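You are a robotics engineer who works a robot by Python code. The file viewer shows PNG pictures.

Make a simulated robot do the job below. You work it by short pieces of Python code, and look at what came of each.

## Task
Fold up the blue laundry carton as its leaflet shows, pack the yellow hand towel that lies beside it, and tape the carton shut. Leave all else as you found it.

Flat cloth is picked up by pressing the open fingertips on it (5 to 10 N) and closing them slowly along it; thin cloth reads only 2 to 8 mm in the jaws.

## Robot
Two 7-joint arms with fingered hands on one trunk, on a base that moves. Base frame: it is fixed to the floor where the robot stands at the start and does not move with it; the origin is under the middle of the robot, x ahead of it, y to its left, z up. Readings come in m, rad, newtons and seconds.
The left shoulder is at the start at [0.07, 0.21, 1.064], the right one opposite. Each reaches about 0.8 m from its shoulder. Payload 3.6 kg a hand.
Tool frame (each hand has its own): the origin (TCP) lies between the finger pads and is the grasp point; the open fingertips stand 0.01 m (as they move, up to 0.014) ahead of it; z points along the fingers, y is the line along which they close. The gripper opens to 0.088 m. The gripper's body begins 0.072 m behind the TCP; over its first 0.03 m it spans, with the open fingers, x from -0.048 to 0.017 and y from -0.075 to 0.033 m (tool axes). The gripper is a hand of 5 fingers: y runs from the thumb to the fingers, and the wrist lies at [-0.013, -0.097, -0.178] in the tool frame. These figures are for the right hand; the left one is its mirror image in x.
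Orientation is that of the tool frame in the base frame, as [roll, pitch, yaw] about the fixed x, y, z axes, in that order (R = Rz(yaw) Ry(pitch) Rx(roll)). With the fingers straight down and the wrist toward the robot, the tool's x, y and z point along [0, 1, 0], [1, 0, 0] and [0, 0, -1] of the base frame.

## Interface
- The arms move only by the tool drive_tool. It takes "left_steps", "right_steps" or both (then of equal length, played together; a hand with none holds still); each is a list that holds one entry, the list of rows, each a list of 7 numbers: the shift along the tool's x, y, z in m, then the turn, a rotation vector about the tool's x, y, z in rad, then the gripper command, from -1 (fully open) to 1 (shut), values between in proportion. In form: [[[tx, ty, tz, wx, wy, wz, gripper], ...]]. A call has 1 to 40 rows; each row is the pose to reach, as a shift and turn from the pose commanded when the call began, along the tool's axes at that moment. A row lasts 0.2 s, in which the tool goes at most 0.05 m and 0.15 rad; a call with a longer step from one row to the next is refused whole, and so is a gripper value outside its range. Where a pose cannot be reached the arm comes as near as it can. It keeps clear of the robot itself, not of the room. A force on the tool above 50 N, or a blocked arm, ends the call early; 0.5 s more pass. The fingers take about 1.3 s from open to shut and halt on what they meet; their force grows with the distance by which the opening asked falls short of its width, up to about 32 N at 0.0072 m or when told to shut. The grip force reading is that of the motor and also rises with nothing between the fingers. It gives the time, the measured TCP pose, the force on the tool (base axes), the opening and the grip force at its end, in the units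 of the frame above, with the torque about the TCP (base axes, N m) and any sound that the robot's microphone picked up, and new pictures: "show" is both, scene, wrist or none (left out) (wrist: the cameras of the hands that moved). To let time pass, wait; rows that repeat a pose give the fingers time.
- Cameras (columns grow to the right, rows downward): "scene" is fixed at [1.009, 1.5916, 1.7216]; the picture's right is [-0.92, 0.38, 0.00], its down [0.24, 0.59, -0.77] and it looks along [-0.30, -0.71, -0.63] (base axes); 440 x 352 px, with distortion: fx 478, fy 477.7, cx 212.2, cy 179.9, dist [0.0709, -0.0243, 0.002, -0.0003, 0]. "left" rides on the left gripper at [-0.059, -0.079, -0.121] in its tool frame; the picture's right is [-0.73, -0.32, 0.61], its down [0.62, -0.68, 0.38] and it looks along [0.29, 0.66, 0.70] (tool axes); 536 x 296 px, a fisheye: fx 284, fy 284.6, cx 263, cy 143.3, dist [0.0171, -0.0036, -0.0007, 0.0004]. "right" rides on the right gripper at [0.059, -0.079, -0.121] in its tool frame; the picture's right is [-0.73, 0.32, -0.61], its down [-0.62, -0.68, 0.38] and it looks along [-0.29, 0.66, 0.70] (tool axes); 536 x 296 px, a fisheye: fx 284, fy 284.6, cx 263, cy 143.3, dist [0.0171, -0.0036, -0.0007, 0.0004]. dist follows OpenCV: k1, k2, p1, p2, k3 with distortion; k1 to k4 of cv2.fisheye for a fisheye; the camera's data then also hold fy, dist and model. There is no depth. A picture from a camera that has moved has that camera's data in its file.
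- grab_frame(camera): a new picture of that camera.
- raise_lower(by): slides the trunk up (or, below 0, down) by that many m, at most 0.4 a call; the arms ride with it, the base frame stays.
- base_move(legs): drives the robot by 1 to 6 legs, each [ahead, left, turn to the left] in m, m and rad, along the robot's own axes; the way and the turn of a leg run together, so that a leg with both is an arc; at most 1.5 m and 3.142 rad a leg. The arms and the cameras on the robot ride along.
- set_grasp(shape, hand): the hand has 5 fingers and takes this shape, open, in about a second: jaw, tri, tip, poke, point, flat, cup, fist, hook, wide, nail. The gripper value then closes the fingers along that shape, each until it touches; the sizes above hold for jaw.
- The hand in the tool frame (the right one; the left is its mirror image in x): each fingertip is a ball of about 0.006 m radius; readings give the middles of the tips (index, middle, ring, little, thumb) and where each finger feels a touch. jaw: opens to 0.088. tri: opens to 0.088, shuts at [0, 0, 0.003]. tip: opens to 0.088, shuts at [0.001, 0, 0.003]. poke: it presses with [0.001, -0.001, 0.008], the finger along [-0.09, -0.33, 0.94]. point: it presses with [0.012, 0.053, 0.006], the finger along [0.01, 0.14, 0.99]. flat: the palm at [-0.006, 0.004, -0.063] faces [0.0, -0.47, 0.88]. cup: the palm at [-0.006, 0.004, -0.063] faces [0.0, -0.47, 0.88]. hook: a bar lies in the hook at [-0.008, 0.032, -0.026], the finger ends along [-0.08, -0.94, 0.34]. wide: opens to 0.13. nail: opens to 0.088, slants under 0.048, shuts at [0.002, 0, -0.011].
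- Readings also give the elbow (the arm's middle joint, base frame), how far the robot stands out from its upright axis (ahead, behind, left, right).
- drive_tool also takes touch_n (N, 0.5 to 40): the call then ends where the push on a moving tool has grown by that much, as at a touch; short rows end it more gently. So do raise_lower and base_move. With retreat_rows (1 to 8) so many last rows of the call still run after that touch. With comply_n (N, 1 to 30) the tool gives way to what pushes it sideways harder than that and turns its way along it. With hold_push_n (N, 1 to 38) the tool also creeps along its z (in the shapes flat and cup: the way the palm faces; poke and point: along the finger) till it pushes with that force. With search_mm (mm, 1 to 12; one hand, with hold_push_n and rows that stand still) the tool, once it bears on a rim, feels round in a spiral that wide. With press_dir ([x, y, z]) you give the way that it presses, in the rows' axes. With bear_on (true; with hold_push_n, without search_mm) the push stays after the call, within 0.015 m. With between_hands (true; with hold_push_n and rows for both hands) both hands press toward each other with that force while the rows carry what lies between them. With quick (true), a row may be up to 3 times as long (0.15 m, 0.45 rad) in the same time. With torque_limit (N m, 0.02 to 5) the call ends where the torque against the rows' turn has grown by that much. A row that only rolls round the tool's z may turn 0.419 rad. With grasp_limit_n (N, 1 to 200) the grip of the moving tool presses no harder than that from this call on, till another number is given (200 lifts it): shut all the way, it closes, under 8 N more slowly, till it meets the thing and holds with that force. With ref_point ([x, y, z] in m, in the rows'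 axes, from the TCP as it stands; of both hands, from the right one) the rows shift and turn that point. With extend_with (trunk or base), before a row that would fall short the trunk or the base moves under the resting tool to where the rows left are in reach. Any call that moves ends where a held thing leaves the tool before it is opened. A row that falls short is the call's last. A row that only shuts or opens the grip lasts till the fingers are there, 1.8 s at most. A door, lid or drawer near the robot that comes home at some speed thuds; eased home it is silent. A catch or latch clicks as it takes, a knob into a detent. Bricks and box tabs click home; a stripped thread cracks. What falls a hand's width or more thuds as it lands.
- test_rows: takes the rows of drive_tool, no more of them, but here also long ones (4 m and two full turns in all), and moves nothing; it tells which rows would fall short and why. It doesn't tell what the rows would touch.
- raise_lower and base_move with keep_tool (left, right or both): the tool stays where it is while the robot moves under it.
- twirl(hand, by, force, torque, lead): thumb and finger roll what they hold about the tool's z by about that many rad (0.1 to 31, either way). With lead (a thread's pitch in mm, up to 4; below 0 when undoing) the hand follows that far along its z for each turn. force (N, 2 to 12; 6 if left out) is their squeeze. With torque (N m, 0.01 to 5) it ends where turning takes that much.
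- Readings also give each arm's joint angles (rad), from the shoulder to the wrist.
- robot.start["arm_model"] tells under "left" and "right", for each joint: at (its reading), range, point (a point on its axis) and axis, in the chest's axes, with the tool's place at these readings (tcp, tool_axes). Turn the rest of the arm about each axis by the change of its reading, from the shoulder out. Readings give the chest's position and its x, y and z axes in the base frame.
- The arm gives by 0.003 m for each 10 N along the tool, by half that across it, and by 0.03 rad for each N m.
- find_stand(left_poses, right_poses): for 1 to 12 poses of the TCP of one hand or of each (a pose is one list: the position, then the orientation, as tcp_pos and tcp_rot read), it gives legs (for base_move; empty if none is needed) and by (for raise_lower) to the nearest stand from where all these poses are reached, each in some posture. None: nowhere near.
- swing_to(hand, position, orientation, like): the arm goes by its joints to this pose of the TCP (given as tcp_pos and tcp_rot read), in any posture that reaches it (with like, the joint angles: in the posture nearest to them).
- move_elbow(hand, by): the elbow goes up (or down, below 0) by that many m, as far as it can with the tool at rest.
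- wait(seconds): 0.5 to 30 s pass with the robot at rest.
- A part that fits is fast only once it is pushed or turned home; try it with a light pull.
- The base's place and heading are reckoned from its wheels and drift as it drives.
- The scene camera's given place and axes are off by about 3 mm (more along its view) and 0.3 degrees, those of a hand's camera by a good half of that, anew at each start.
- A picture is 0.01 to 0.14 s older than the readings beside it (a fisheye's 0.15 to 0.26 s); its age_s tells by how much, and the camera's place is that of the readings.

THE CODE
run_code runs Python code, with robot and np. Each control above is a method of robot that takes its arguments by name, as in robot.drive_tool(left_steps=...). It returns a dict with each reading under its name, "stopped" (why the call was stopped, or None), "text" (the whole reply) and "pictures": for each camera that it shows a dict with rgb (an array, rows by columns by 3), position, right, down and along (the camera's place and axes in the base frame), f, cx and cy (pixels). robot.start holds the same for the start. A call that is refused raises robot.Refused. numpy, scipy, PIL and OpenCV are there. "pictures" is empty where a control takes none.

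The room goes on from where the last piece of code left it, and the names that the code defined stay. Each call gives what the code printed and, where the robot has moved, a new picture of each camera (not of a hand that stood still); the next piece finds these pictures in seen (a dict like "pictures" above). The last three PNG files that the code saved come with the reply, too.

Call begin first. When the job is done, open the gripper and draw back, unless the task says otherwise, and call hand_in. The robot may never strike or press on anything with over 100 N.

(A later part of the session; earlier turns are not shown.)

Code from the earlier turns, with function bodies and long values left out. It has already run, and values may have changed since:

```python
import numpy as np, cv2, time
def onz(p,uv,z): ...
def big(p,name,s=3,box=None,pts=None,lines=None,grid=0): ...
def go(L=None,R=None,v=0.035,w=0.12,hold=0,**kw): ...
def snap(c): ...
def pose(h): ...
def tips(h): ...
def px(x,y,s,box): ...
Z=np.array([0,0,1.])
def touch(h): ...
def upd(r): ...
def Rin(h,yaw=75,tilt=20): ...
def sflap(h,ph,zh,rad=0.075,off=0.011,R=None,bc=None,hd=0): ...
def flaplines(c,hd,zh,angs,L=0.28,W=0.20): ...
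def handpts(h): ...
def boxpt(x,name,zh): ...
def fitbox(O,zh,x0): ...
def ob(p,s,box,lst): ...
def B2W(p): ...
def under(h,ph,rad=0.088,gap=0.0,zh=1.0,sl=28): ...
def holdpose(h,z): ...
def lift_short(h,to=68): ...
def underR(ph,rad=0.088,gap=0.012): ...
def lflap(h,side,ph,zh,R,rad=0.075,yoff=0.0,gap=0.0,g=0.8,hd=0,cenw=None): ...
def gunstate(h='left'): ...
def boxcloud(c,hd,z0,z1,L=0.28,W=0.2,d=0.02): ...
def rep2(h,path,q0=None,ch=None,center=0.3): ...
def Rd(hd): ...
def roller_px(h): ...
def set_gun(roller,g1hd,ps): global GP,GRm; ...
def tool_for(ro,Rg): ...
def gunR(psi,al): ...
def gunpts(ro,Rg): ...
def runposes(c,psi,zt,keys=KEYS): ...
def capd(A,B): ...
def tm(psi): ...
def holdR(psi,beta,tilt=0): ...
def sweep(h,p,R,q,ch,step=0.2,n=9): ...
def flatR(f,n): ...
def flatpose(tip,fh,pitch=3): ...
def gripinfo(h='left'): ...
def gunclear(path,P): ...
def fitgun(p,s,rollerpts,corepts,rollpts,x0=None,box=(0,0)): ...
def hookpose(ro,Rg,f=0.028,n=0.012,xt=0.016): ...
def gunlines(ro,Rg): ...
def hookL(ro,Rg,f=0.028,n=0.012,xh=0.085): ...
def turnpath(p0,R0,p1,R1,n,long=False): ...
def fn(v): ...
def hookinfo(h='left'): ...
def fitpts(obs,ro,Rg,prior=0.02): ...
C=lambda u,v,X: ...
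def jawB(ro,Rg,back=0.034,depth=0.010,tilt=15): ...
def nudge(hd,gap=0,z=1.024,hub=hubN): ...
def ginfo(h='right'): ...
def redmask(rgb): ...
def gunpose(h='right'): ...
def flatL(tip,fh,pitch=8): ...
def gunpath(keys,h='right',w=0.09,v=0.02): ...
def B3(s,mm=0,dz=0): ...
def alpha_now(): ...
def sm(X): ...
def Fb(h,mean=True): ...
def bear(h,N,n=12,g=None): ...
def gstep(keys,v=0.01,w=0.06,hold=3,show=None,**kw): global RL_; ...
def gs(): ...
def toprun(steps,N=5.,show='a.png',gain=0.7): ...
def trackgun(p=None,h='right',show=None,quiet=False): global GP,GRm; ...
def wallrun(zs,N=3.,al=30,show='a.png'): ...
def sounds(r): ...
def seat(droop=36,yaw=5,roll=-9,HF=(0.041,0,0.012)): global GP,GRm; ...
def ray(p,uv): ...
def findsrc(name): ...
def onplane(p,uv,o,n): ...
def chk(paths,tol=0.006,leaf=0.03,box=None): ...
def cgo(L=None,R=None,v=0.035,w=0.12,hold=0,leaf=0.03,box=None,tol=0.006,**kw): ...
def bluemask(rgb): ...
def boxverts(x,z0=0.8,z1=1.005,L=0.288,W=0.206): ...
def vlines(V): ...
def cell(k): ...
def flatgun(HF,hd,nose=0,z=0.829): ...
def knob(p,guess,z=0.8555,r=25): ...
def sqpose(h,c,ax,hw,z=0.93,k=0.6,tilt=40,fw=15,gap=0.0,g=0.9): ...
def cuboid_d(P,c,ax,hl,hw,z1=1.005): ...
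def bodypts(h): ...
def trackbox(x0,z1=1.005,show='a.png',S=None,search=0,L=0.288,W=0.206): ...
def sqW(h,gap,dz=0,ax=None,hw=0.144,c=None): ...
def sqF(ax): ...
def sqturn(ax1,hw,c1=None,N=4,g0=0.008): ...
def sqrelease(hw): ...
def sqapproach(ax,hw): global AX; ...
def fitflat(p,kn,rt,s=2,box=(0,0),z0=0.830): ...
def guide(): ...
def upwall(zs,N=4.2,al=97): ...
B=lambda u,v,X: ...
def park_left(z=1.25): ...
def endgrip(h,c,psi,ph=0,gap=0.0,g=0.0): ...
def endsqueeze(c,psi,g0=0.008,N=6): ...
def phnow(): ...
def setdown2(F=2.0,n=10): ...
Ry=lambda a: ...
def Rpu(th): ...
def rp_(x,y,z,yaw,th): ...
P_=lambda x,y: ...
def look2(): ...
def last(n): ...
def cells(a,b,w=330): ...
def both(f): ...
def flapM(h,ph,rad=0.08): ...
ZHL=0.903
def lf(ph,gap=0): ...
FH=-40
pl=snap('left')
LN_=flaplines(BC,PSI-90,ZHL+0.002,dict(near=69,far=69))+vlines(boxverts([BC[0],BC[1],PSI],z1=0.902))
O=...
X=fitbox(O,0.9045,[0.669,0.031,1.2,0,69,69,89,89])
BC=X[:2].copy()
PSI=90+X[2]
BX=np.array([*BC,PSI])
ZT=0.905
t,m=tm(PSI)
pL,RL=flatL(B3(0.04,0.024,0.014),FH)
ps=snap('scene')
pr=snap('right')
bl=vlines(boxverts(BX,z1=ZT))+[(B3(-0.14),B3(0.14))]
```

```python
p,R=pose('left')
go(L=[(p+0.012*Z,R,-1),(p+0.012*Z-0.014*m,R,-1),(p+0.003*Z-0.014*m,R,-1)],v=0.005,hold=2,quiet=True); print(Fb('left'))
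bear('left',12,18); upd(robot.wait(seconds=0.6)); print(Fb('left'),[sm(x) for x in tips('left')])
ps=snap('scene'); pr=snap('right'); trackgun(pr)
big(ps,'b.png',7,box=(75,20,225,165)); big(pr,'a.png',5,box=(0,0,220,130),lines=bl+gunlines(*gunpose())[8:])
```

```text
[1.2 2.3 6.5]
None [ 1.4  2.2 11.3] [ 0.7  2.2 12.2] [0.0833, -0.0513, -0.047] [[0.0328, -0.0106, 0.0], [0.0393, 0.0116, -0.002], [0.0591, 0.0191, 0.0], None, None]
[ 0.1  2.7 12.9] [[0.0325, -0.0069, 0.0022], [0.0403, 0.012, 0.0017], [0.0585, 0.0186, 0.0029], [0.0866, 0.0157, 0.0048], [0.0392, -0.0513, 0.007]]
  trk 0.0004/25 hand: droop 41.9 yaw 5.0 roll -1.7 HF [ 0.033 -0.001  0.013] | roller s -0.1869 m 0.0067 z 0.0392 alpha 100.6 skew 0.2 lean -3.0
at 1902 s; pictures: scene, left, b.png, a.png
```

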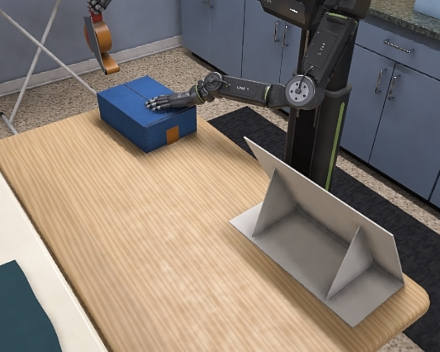

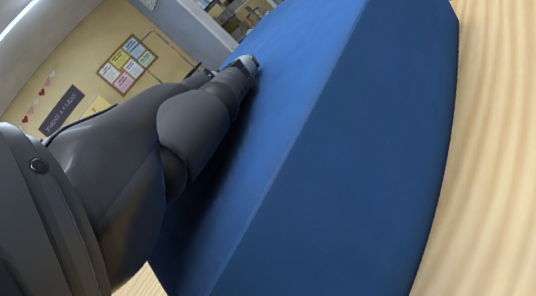

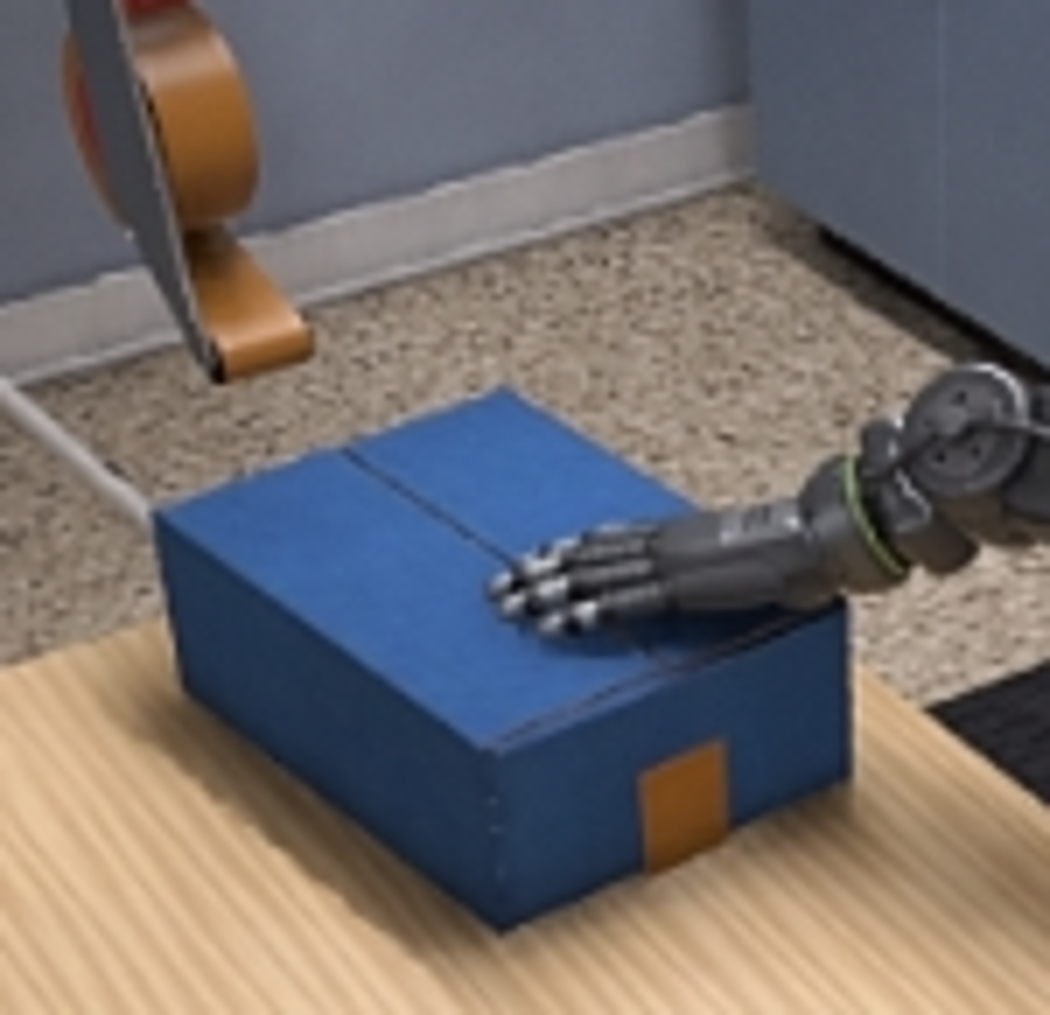

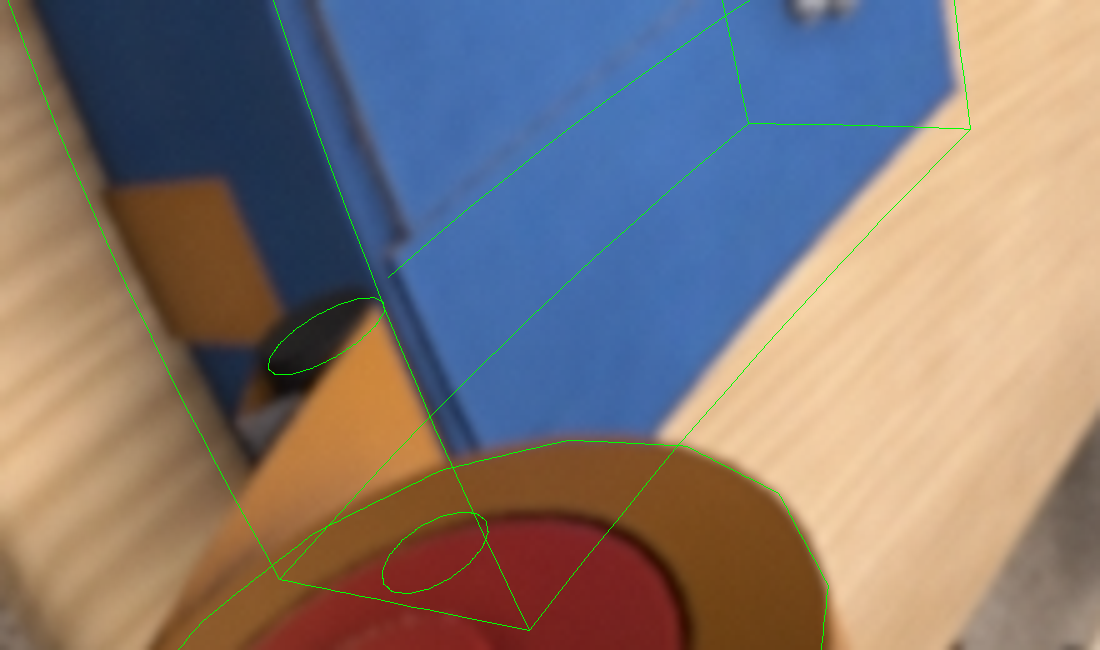

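```python
print([sm(onz(pr,px(x,y,5,(0,0)),0.904)) for x,y in[(410,243),(690,5),(955,92),(662,428)]])
for uv in[(105,192),(226,178),(172,340)]: print(sm(onplane(pr,px(*uv,5,(0,0)),B3(-0.142),tm(PSI)[0])))
p,R=pose('left'); go(L=[(p+0.055*Z,R,-1)],v=0.008,quiet=True)
pL,RL=flatL(B3(0.12,-0.01,0.16),FH); cgo(L=[(pL,RL,-1)],quiet=True)
pl=snap('left'); pr=snap('right'); LN_=flaplines(BC,PSI-90,ZHL+0.002,dict(near=69,far=69))
big(pl,'a.png',3,box=(200,0,536,296),grid=20); big(pr,'b.png',5,box=(0,0,220,130),grid=20)
```

```text
[[-0.13, -0.0025, -0.001], [-0.0108, -0.0089, -0.001], [0.1371, 0.0839, -0.001], [-0.0699, 0.0943, -0.001]]
[-0.142, -0.0267, -0.0985]
[-0.142, -0.0276, -0.0422]
[-0.142, 0.0186, -0.0988]
left err 0.000 0.000 marg 0.29 leaf 0.184 box 0.035 qend [ 0.66  0.44 -1.21  2.15  0.12 -1.13  0.79]
at 1906 s; pictures: scene, left, a.png, b.png
```

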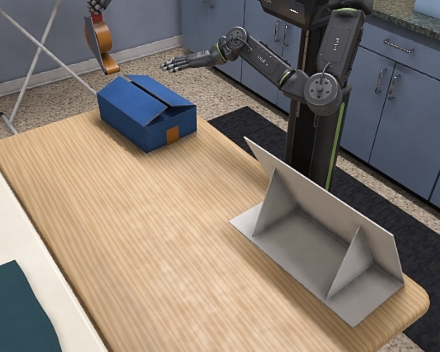

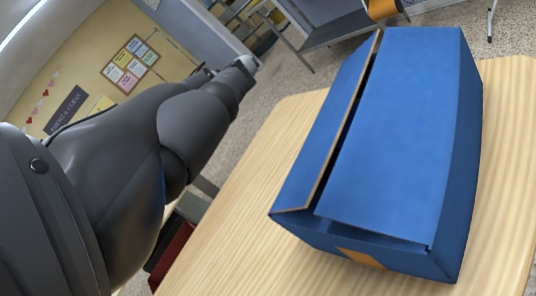

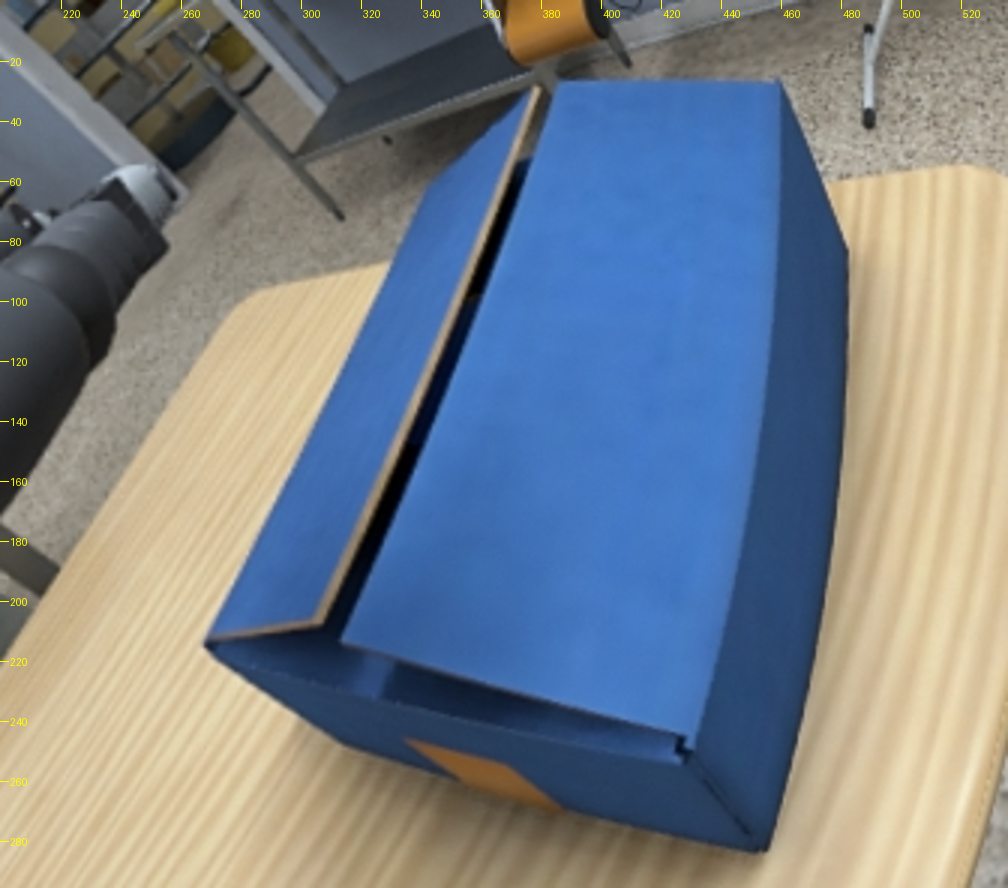

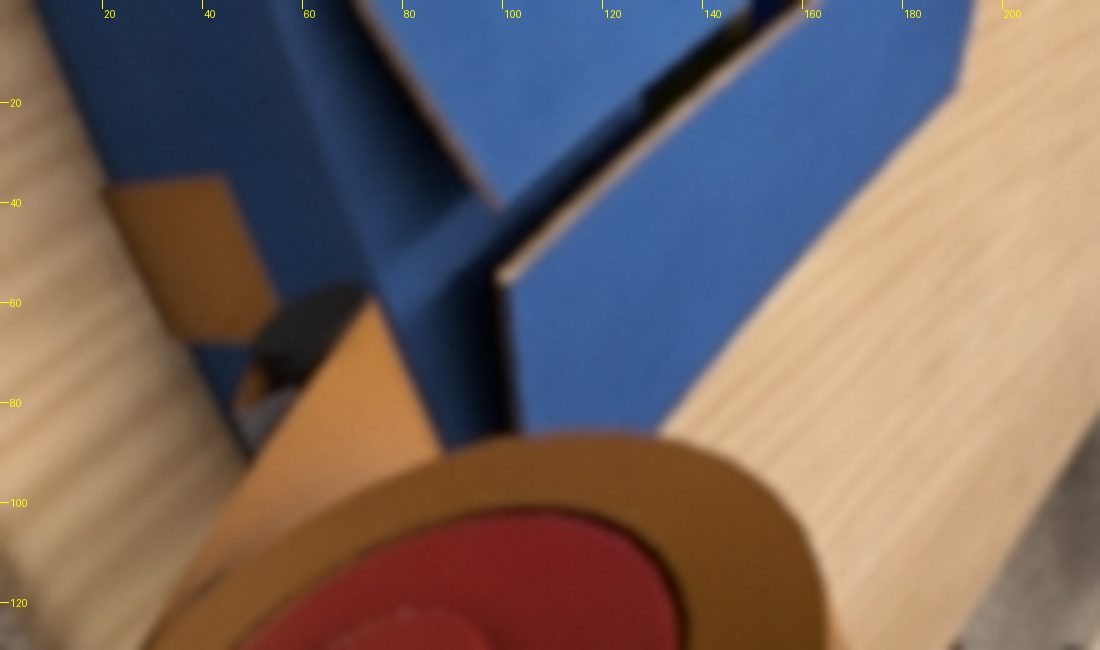

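```python
O=ob(pl,3,(200,0),[(556,82,'NRt'),(341,640,'NLt'),(536,87,'FRt'),(319,624,'FLt'),(768,851,'NLb'),(848,251,'NRb'),(207,642,'FLh'),(688,742,'NLh'),(777,81,'NRh'),(430,184,'FRh')])+ob(pr,5,(0,0),[(500,210,'NRt'),(504,279,'FRt'),(957,90,'FLh')])
X=fitbox(O,0.9045,[0.659,0.026,3.5,0,69,69,89,89])
BC=X[:2].copy(); PSI=90+X[2]; BX=np.array([*BC,PSI]); BOXP=boxcloud(BC,PSI-90,0.8,0.905); t,m=tm(PSI); print(BX)
FH=-38
pL,RL=flatL(B3(0.04,0.009,0.06),FH); cgo(L=[(pL,RL,-1)],v=0.02,quiet=True); print([sm(x) for x in tips('left')])
pL,RL=flatL(B3(0.04,0.009,0.014),FH); go(L=[(pL,RL,-1)],v=0.005,hold=3,quiet=True); print(Fb('left'),[sm(x) if x else None for x in touch('left')])
bear('left',12,20); upd(robot.wait(seconds=0.6)); print(Fb('left'),[sm(x) for x in tips('left')])
ps=snap('scene'); pr=snap('right'); bl=vlines(boxverts(BX,z1=ZT))+[(B3(-0.14),B3(0.14))]
big(ps,'b.png',7,box=(75,20,225,165)); big(pr,'a.png',5,box=(0,0,220,130),lines=bl)
```

```text
[ 0.6577  0.0268  4.1885 -1.3378 69.948  70.1406 89.     89.    ] res [0.8 0.5 1.2 0.9 1.  0.7 1.2 1.8 1.5 0.6 1.5 0.7 1.7]
[ 0.6577  0.0268 94.1885]
left err 0.000 0.000 marg 0.31 leaf 0.181 box 0.025 qend [ 0.44  0.13 -1.18  1.7  -0.17 -0.91  0.74]
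[[0.0318, -0.0076, 0.0603], [0.04, 0.0117, 0.0593], [0.0596, 0.0185, 0.059], [0.0866, 0.016, 0.0624], [0.0401, -0.0515, 0.0655]]
[0.2 0.3 3. ] [[0.0309, -0.0094, 0.012], [0.0386, 0.0092, 0.014], None, None, None]
None [-0.3  0.4  6.6] [-0.   0.1 13. ] [0.0842, -0.0546, -0.0472] [[0.0311, -0.0124, 0.0], [0.0397, 0.0083, -0.001], [0.0572, 0.0156, 0.0], None, None]
[-0.5  0.9 13.4] [[0.0301, -0.0115, 0.0025], [0.0375, 0.008, 0.0027], [0.0573, 0.0151, 0.0035], [0.0841, 0.012, 0.0048], [0.0379, -0.0557, 0.0064]]
at 1916 s; pictures: scene, left, b.png, a.png
```

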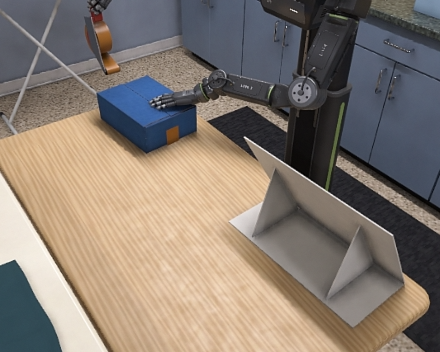

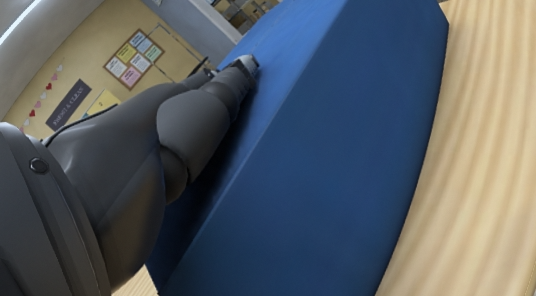

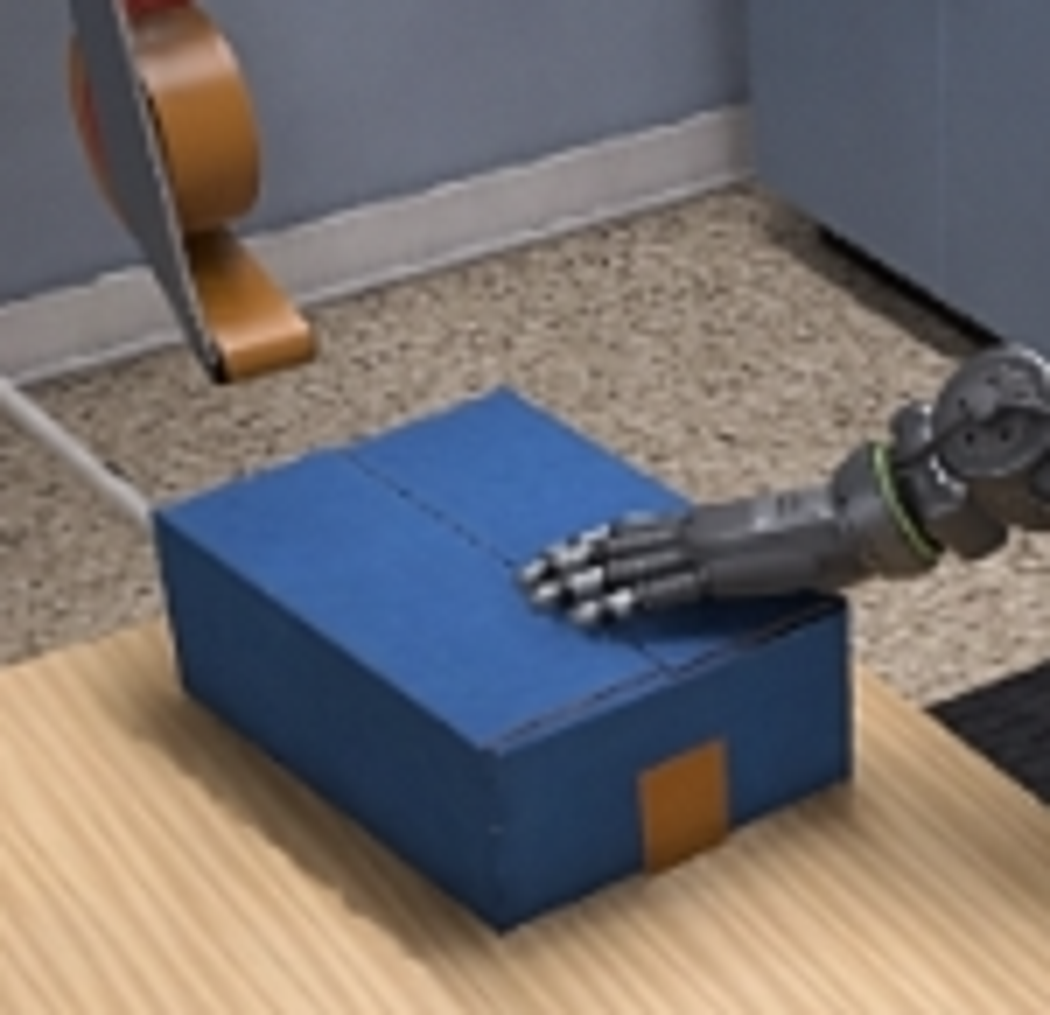

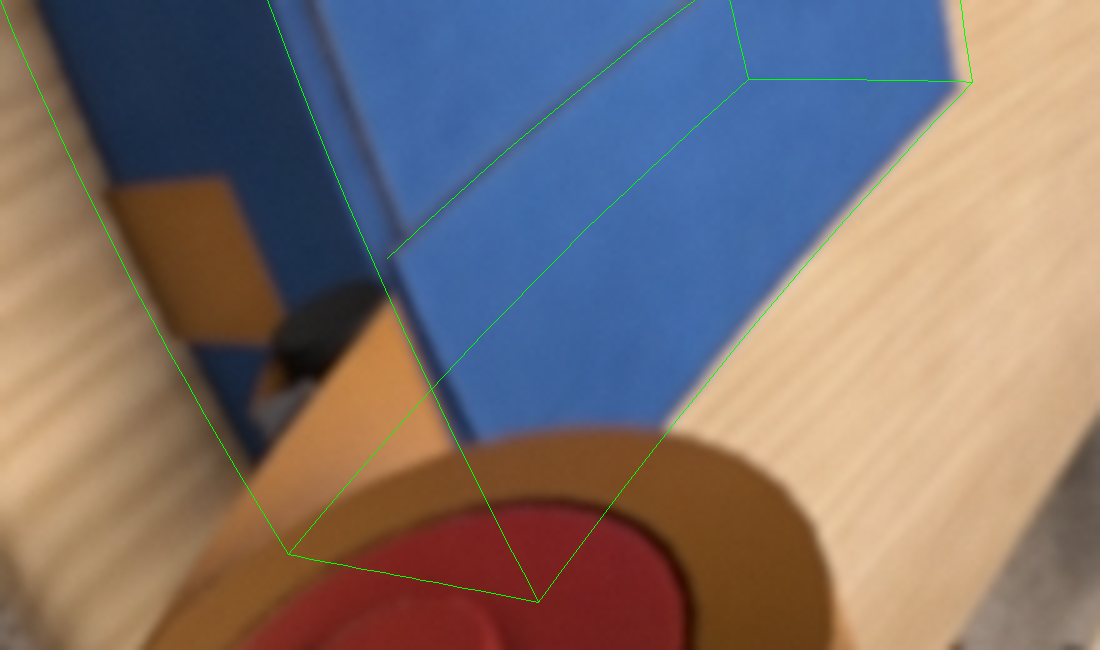

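```python
trackgun()
gstep([(-0.195,0,-0.02,96),(-0.178,0,-0.058,98)],v=0.012)
gstep([(-0.165,0,-0.058,98)],show='a.png')
last('guide')
pr=snap('right'); big(pr,'b.png',5,box=(0,0,200,160),lines=vlines(boxverts(BX,z1=ZT))+guide()+gunlines(*gunpose())[8:])
```

```text
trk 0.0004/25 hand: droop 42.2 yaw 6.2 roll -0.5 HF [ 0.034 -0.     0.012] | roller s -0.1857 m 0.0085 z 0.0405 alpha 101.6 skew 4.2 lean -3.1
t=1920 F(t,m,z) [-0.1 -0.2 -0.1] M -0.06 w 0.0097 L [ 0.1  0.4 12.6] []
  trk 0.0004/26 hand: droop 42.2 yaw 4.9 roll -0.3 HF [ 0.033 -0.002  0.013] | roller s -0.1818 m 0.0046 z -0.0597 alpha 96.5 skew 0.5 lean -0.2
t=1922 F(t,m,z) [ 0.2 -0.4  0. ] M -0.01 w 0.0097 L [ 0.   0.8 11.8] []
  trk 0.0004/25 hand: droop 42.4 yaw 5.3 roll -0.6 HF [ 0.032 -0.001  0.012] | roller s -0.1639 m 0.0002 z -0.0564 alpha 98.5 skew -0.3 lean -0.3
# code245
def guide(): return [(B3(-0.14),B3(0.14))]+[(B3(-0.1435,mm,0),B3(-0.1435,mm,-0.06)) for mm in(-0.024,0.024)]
at 1922 s; pictures: scene, right, a.png, b.png
```

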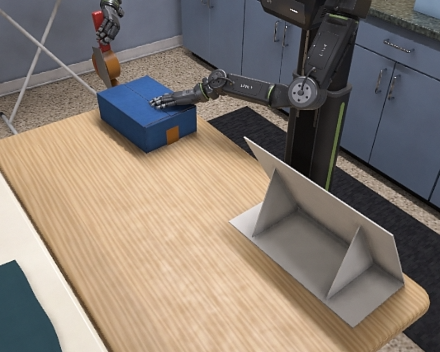

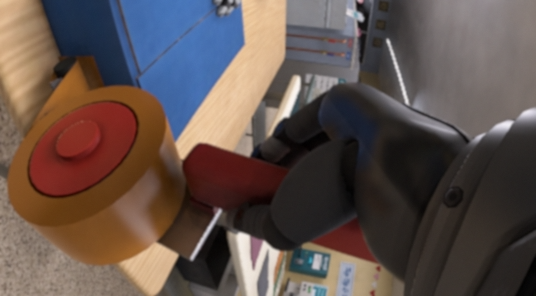

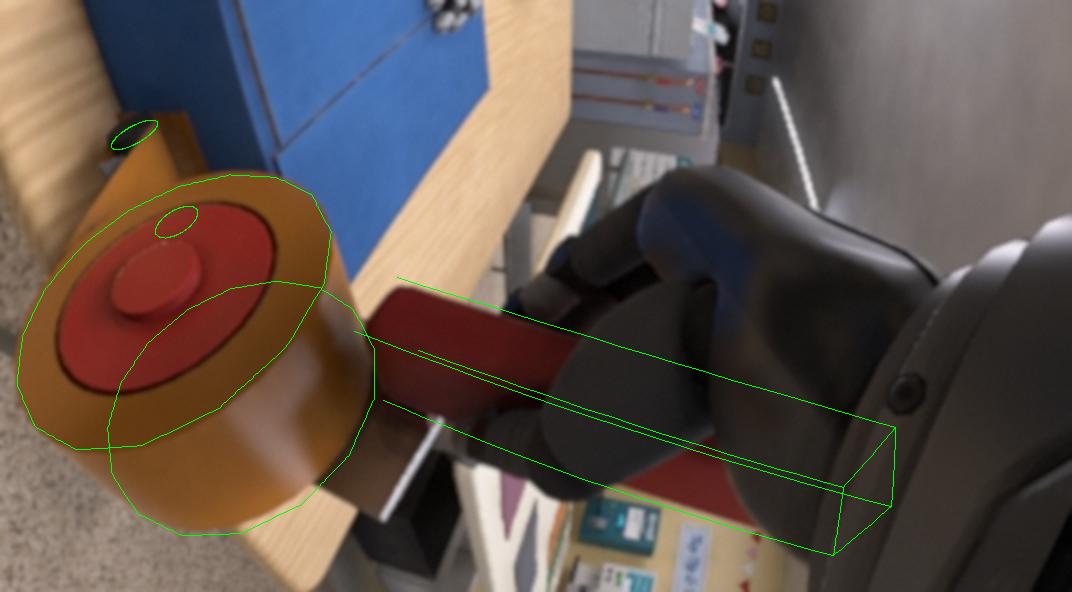

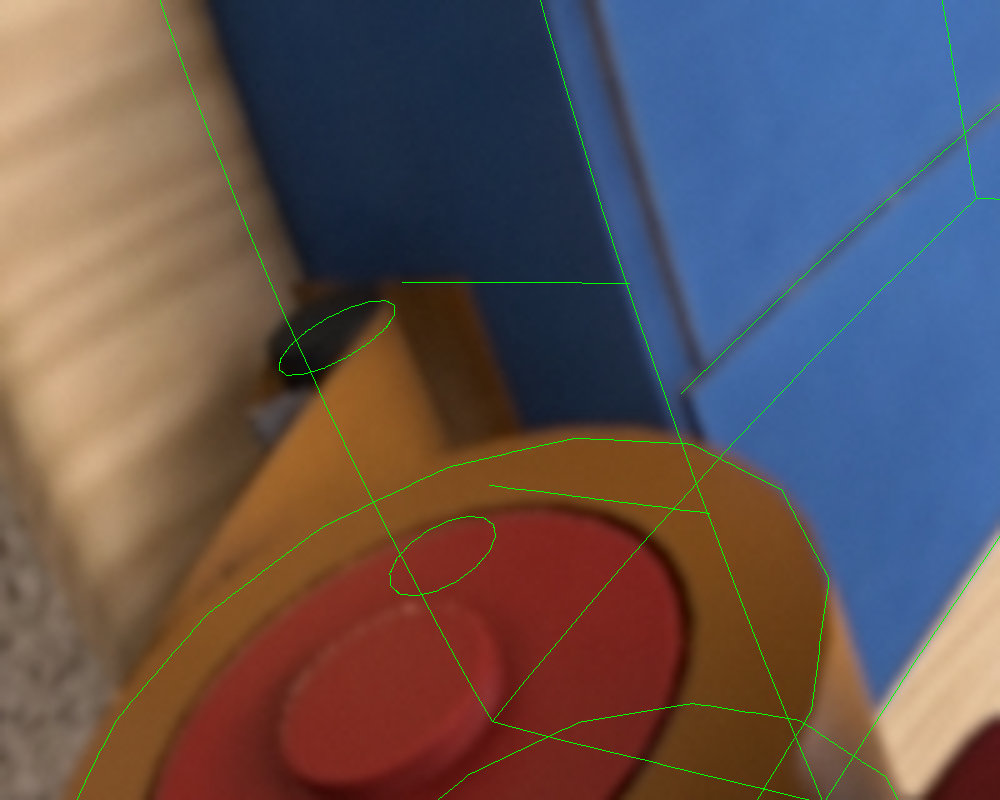

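```python
for k in range(5):
    gstep([(-0.146,0.002,-0.058,98)],v=0.004,show='a.png')
    if Fb('right')[0]<-3.2: break
upwall([-0.058,-0.050,-0.040])
pr=snap('right'); big(pr,'b.png',6,box=(0,0,160,150),lines=guide())
```

```text
t=1924 F(t,m,z) [-0.8 -0.1  0. ] M 0.12 w 0.0090 L [ 0.   0.5 12.3] []
  trk 0.0004/26 hand: droop 41.8 yaw 2.7 roll -2.1 HF [ 0.034 -0.004  0.014] | roller s -0.1565 m -0.0008 z -0.0616 alpha 95.3 skew -1.5 lean 0.4
t=1926 F(t,m,z) [-2.  -0.2 -0.2] M 0.37 w 0.0090 L [ 0.4  0.4 12.3] []
  trk 0.0004/26 hand: droop 41.0 yaw -0.2 roll -3.8 HF [ 0.032 -0.006  0.013] | roller s -0.1565 m -0.0020 z -0.0613 alpha 95.0 skew -1.9 lean 1.2
t=1928 F(t,m,z) [-3.2 -0.4  0.2] M 0.48 w 0.0085 L [-0.1  1.1 11.8] []
  trk 0.0004/27 hand: droop 39.9 yaw -2.3 roll -4.9 HF [ 0.032 -0.007  0.012] | roller s -0.1556 m -0.0008 z -0.0602 alpha 95.3 skew -1.2 lean 0.8
t=1930 F(t,m,z) [-4.   0.1  0.4] M 0.72 w 0.0089 L [-0.2  1.  12.4] ['heard: rip']
  trk 0.0004/27 hand: droop 39.2 yaw -4.6 roll -7.1 HF [ 0.031 -0.01   0.012] | roller s -0.1560 m -0.0022 z -0.0590 alpha 95.5 skew -2.0 lean 0.5
t=1932 F(t,m,z) [-4.2 -0.2  0.1] M 0.74 w 0.0089 L [ 0.3  0.5 11.3] []
  trk 0.0004/27 hand: droop 38.9 yaw -4.5 roll -6.6 HF [ 0.032 -0.009  0.01 ] | roller s -0.1550 m -0.0043 z -0.0575 alpha 96.9 skew 0.4 lean 0.5
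t=1933 F(t,m,z) [-4.1 -0.3 -0.2] M 0.73 w 0.0089 L [ 0.2  0.6 11.9] []
  trk 0.0004/27 hand: droop 38.6 yaw -5.1 roll -5.4 HF [ 0.034 -0.01   0.011] | roller s -0.1538 m -0.0014 z -0.0504 alpha 96.7 skew 0.8 lean 0.4
t=1935 F(t,m,z) [-3.6 -0.1 -0.4] M 0.66 w 0.0085 L [ 0.2  0.5 11.8] []
  trk 0.0004/27 hand: droop 36.2 yaw -5.9 roll -6.7 HF [ 0.037 -0.009  0.011] | roller s -0.1554 m -0.0117 z -0.0437 alpha 96.5 skew -1.4 lean 2.5
at 1935 s; pictures: scene, right, left, a.png, b.png
```

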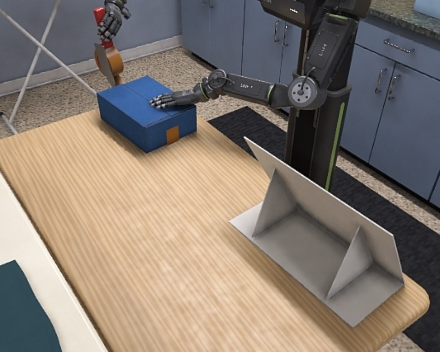

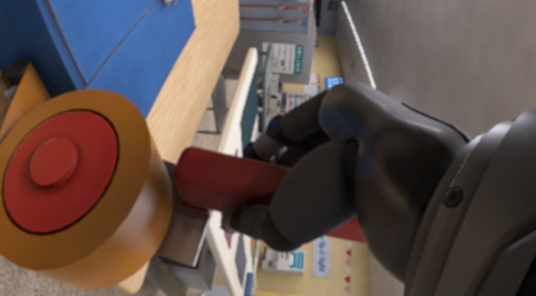

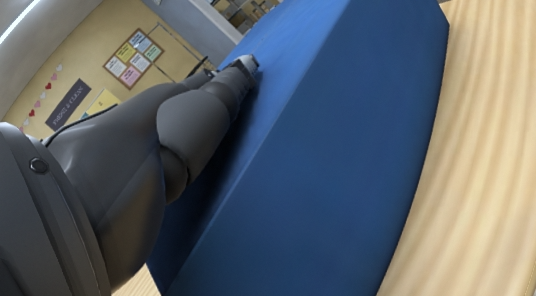

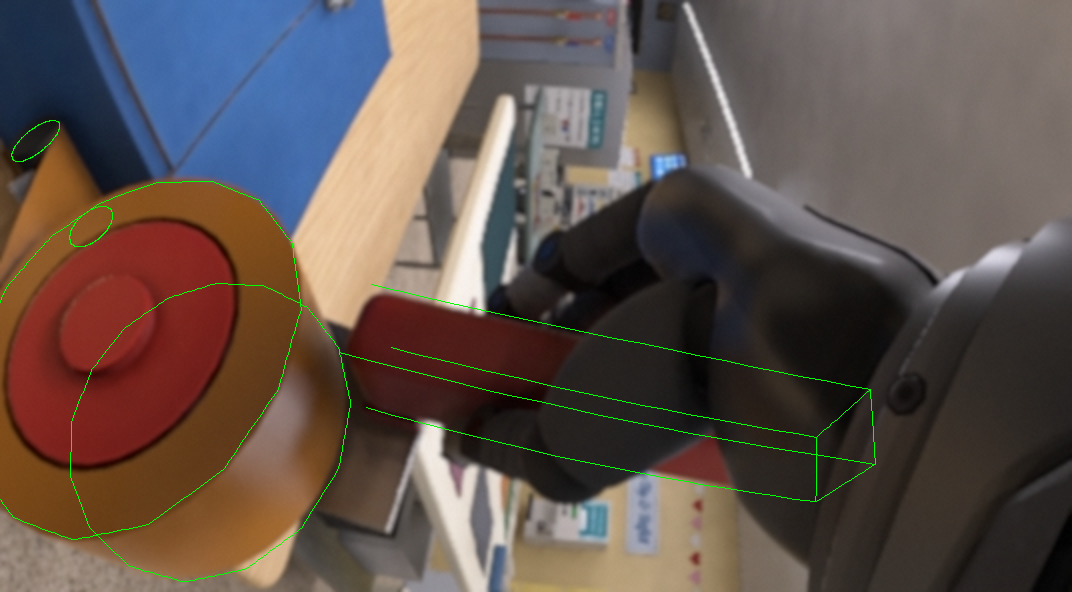

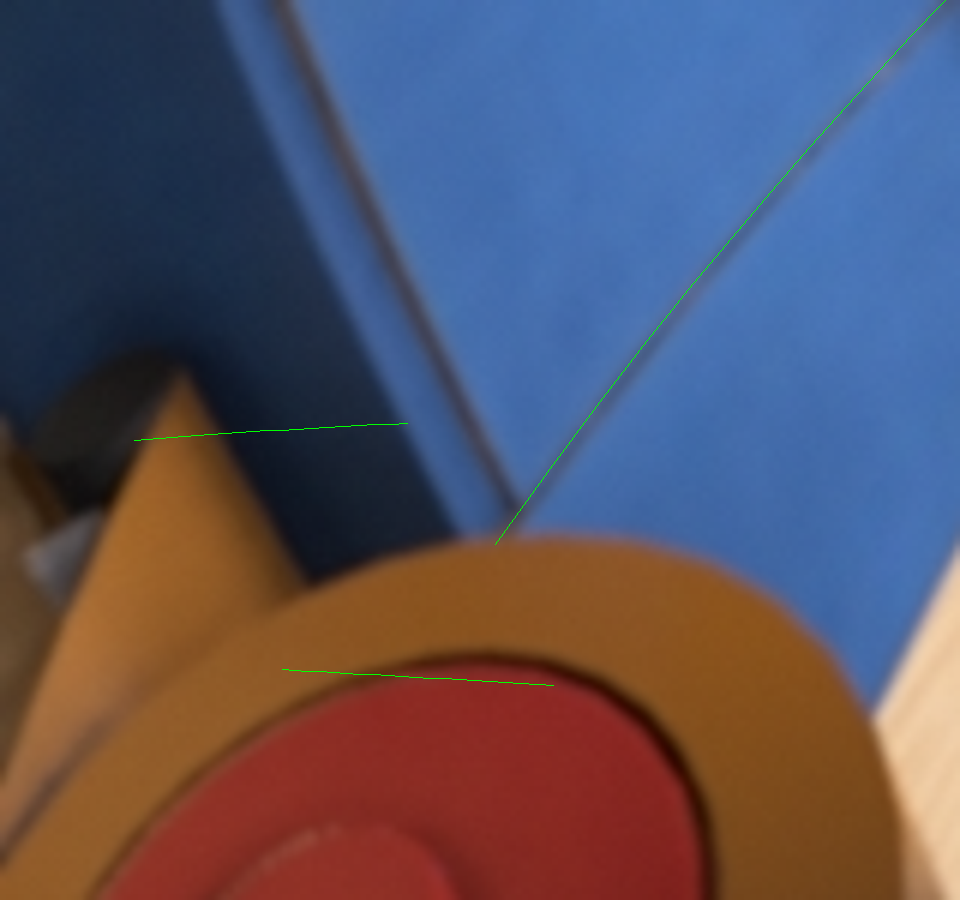

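```python
upwall([-0.036,-0.027],N=3.8)
pr=snap('right'); big(pr,'b.png',6,box=(0,0,160,150),lines=guide())
```

```text
t=1936 F(t,m,z) [-3.2 -0.2 -0.8] M 0.56 w 0.0082 L [ 0.2  0.4 11.6] []
  trk 0.0004/27 hand: droop 35.9 yaw -6.0 roll -7.7 HF [ 0.036 -0.009  0.007] | roller s -0.1553 m -0.0087 z -0.0337 alpha 97.0 skew -1.6 lean 0.0
t=1938 F(t,m,z) [-3.3  0.1 -0.6] M 0.52 w 0.0082 L [ 0.2  0.4 11.6] []
  trk 0.0003/27 hand: droop 35.8 yaw -7.2 roll -9.1 HF [ 0.037 -0.011  0.009] | roller s -0.1566 m -0.0070 z -0.0305 alpha 96.0 skew -1.6 lean 0.3
at 1938 s; pictures: scene, right, left, a.png, b.png
```

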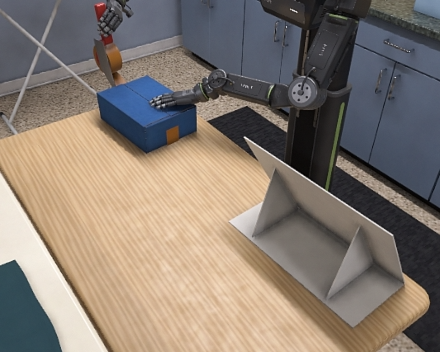

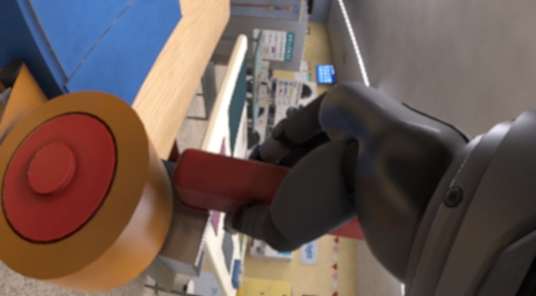

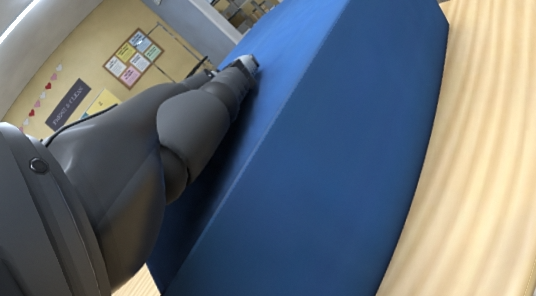

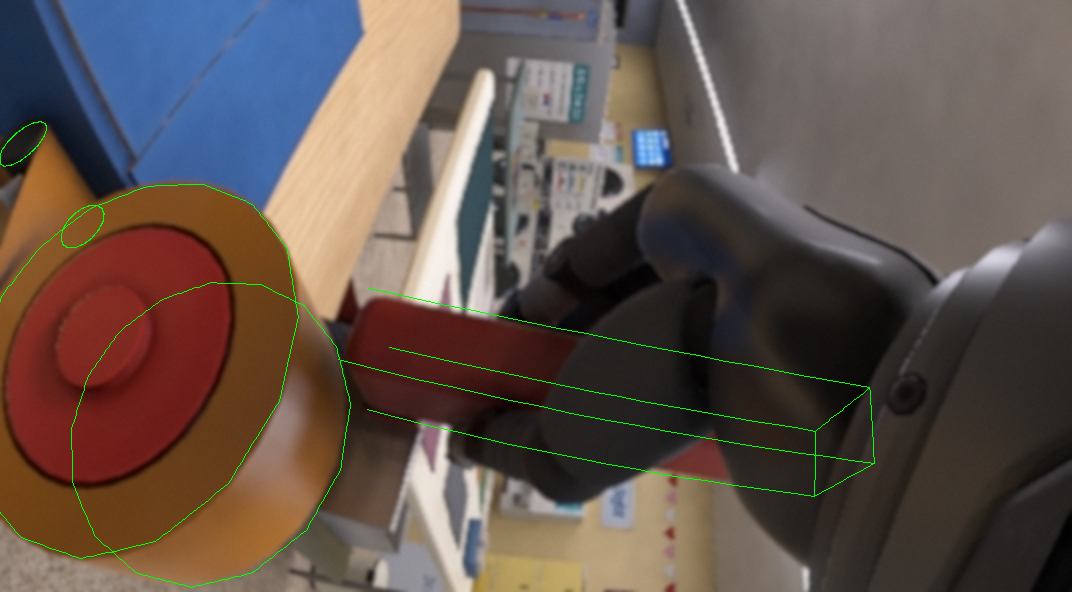

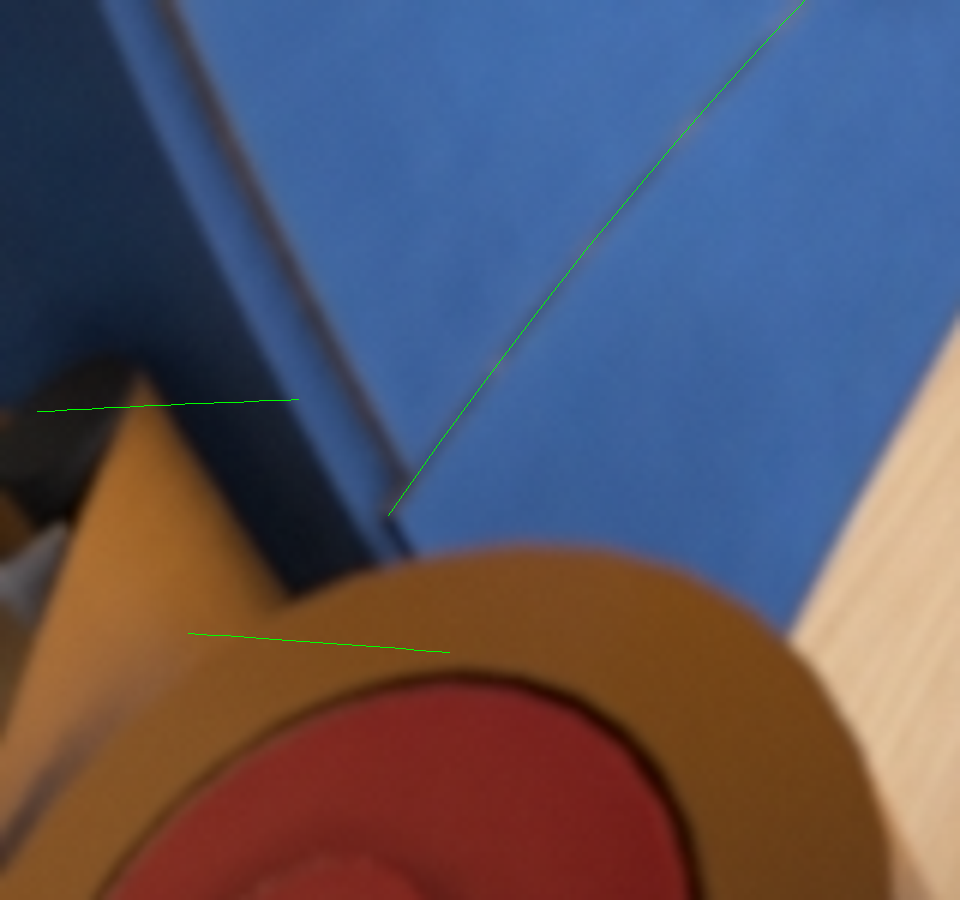

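```python
upwall([-0.018,-0.007],N=3.6)
for k in range(6):
    if -Fb('right')[0]<1.5: break
    gstep([(gs()[0]-0.007,0.5*gs()[1],-0.004,97)],v=0.004,w=0.04,show='a.png')
ginfo()
pr=snap('right'); big(pr,'b.png',6,box=(0,0,160,150),lines=guide())
```

```text
t=1940 F(t,m,z) [-3.3 -0.1 -0.2] M 0.45 w 0.0081 L [ 0.5 -0.  11.6] []
  trk 0.0004/27 hand: droop 35.9 yaw -7.7 roll -10.3 HF [ 0.037 -0.011  0.008] | roller s -0.1559 m -0.0031 z -0.0178 alpha 96.7 skew -0.5 lean -0.3
t=1942 F(t,m,z) [-2.6  0.1 -0.3] M 0.46 w 0.0077 L [-0.1  0.7 12.1] []
  trk 0.0004/27 hand: droop 34.6 yaw -8.5 roll -13.1 HF [ 0.038 -0.013  0.007] | roller s -0.1560 m -0.0088 z -0.0072 alpha 96.4 skew -3.6 lean 0.8
t=1945 F(t,m,z) [-1.2 -0.2 -0.1] M 0.13 w 0.0084 L [ 0.   0.3 11.5] []
  trk 0.0004/27 hand: droop 34.6 yaw -7.3 roll -12.7 HF [ 0.038 -0.01   0.008] | roller s -0.1548 m -0.0027 z -0.0018 alpha 98.9 skew 0.7 lean -0.2
 w 0.0084 gf 31.8 F [ 0.4 -1.5 -4.6] M [-0.13 -0.05 -0.03] 
  touch [[0.0056, 0.0074, 0.0044], [-0.006, 0.0109, -0.0008], [-0.0253, 0.0135, -0.0127], [-0.0347, 0.0138, -0.0198], [0.0027, -0.0149, 0.0022]] 
  tips [[0.0055, 0.0107, 0.0041], [-0.0084, 0.0084, 0.0026], [-0.0232, 0.0035, -0.0004], [-0.0342, 0.0112, -0.0118], [0.0004, -0.0179, 0.0026]]
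at 1945 s; pictures: scene, right, a.png, b.png
```

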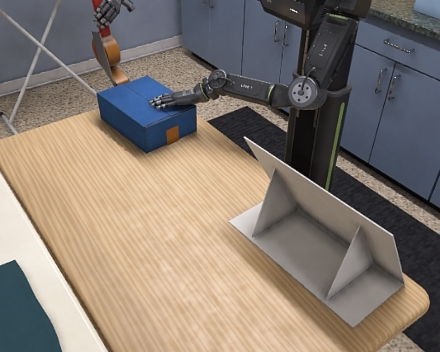

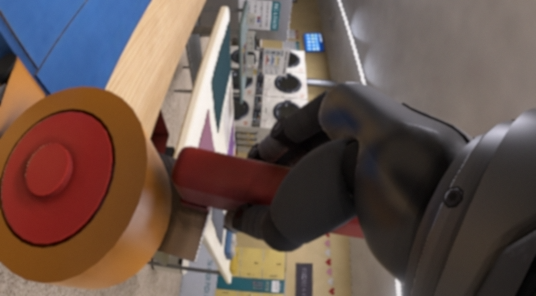

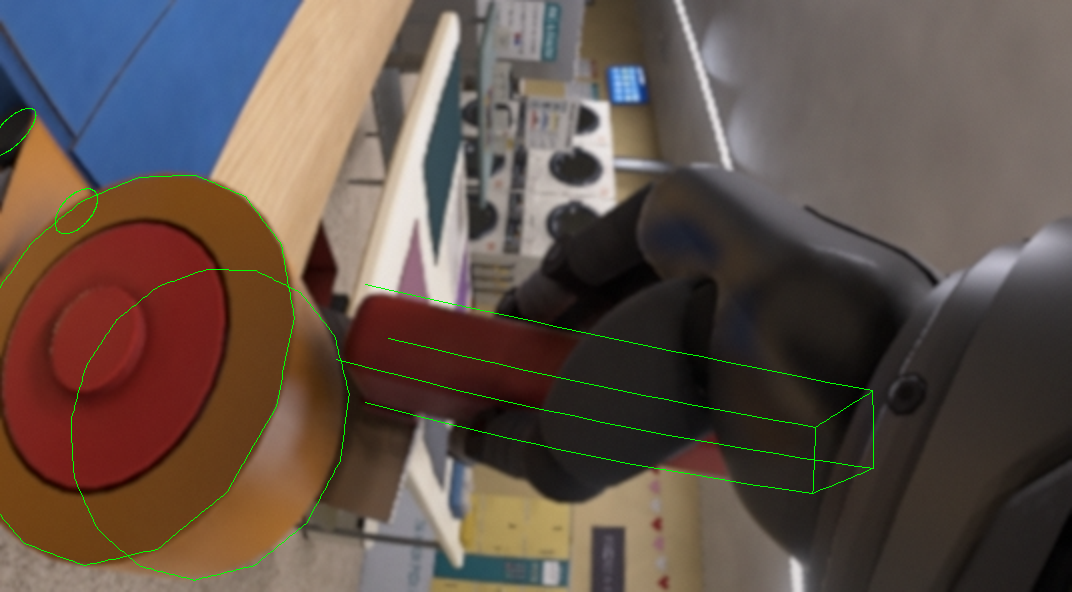

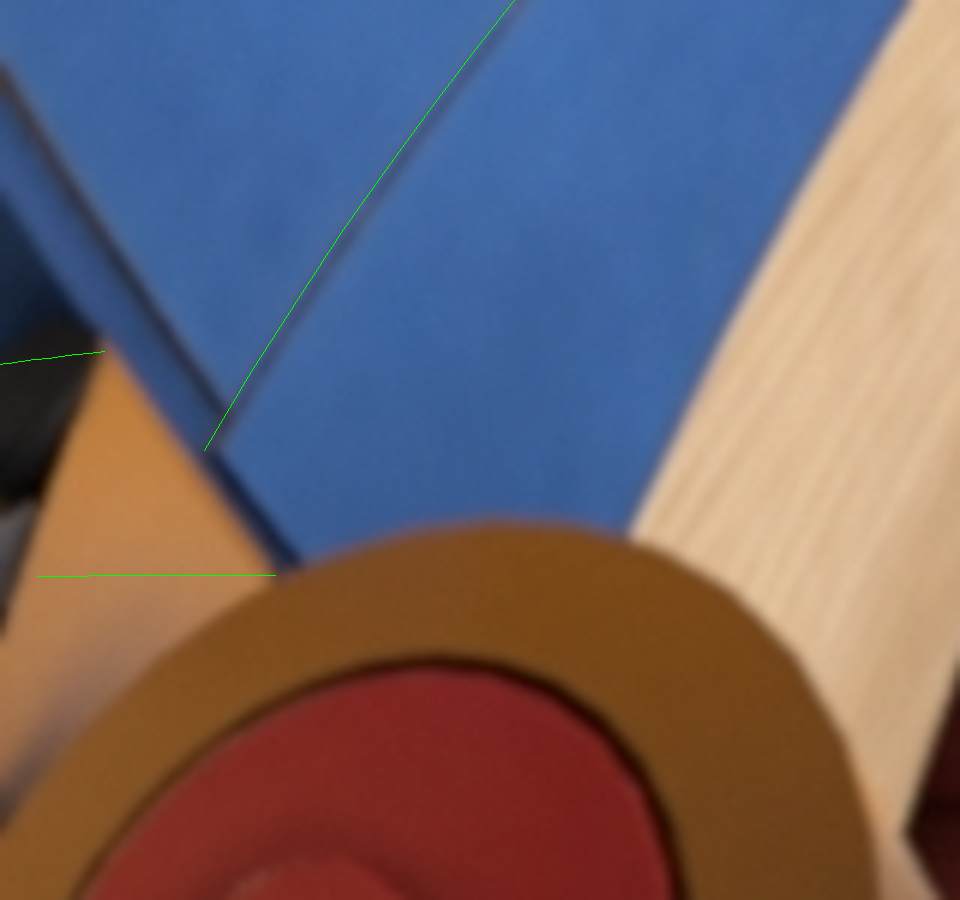

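```python
gstep([(-0.153,0,0.005,97)],v=0.003,w=0.04)
gstep([(-0.149,0,0.010,95)],v=0.003,w=0.04)
gstep([(-0.144,0,0.0135,93)],v=0.003,w=0.04,show='a.png')
ps=snap('scene'); big(ps,'b.png',9,box=(80,0,190,110))
```

```text
t=1947 F(t,m,z) [-1.1 -0.2  0.4] M 0.16 w 0.0083 L [-0.3  1.  12.7] []
  trk 0.0004/27 hand: droop 34.5 yaw -7.5 roll -12.5 HF [ 0.039 -0.011  0.008] | roller s -0.1536 m -0.0018 z 0.0044 alpha 96.7 skew 0.2 lean 0.4
t=1948 F(t,m,z) [-1.4 -0.1  0.8] M 0.16 w 0.0084 L [-0.8  1.4 13.1] []
  trk 0.0004/27 hand: droop 35.1 yaw -7.5 roll -13.3 HF [ 0.036 -0.011  0.009] | roller s -0.1493 m 0.0043 z 0.0104 alpha 95.2 skew -0.4 lean -0.7
t=1950 F(t,m,z) [-0.7  0.1  0.8] M -0.01 w 0.0084 L [-0.4  1.2 13.1] []
  trk 0.0004/27 hand: droop 35.2 yaw -1.2 roll -10.8 HF [ 0.039 -0.004  0.011] | roller s -0.1222 m 0.0059 z 0.0177 alpha 99.0 skew 2.3 lean -1.4
at 1950 s; pictures: scene, right, left, a.png, b.png
```

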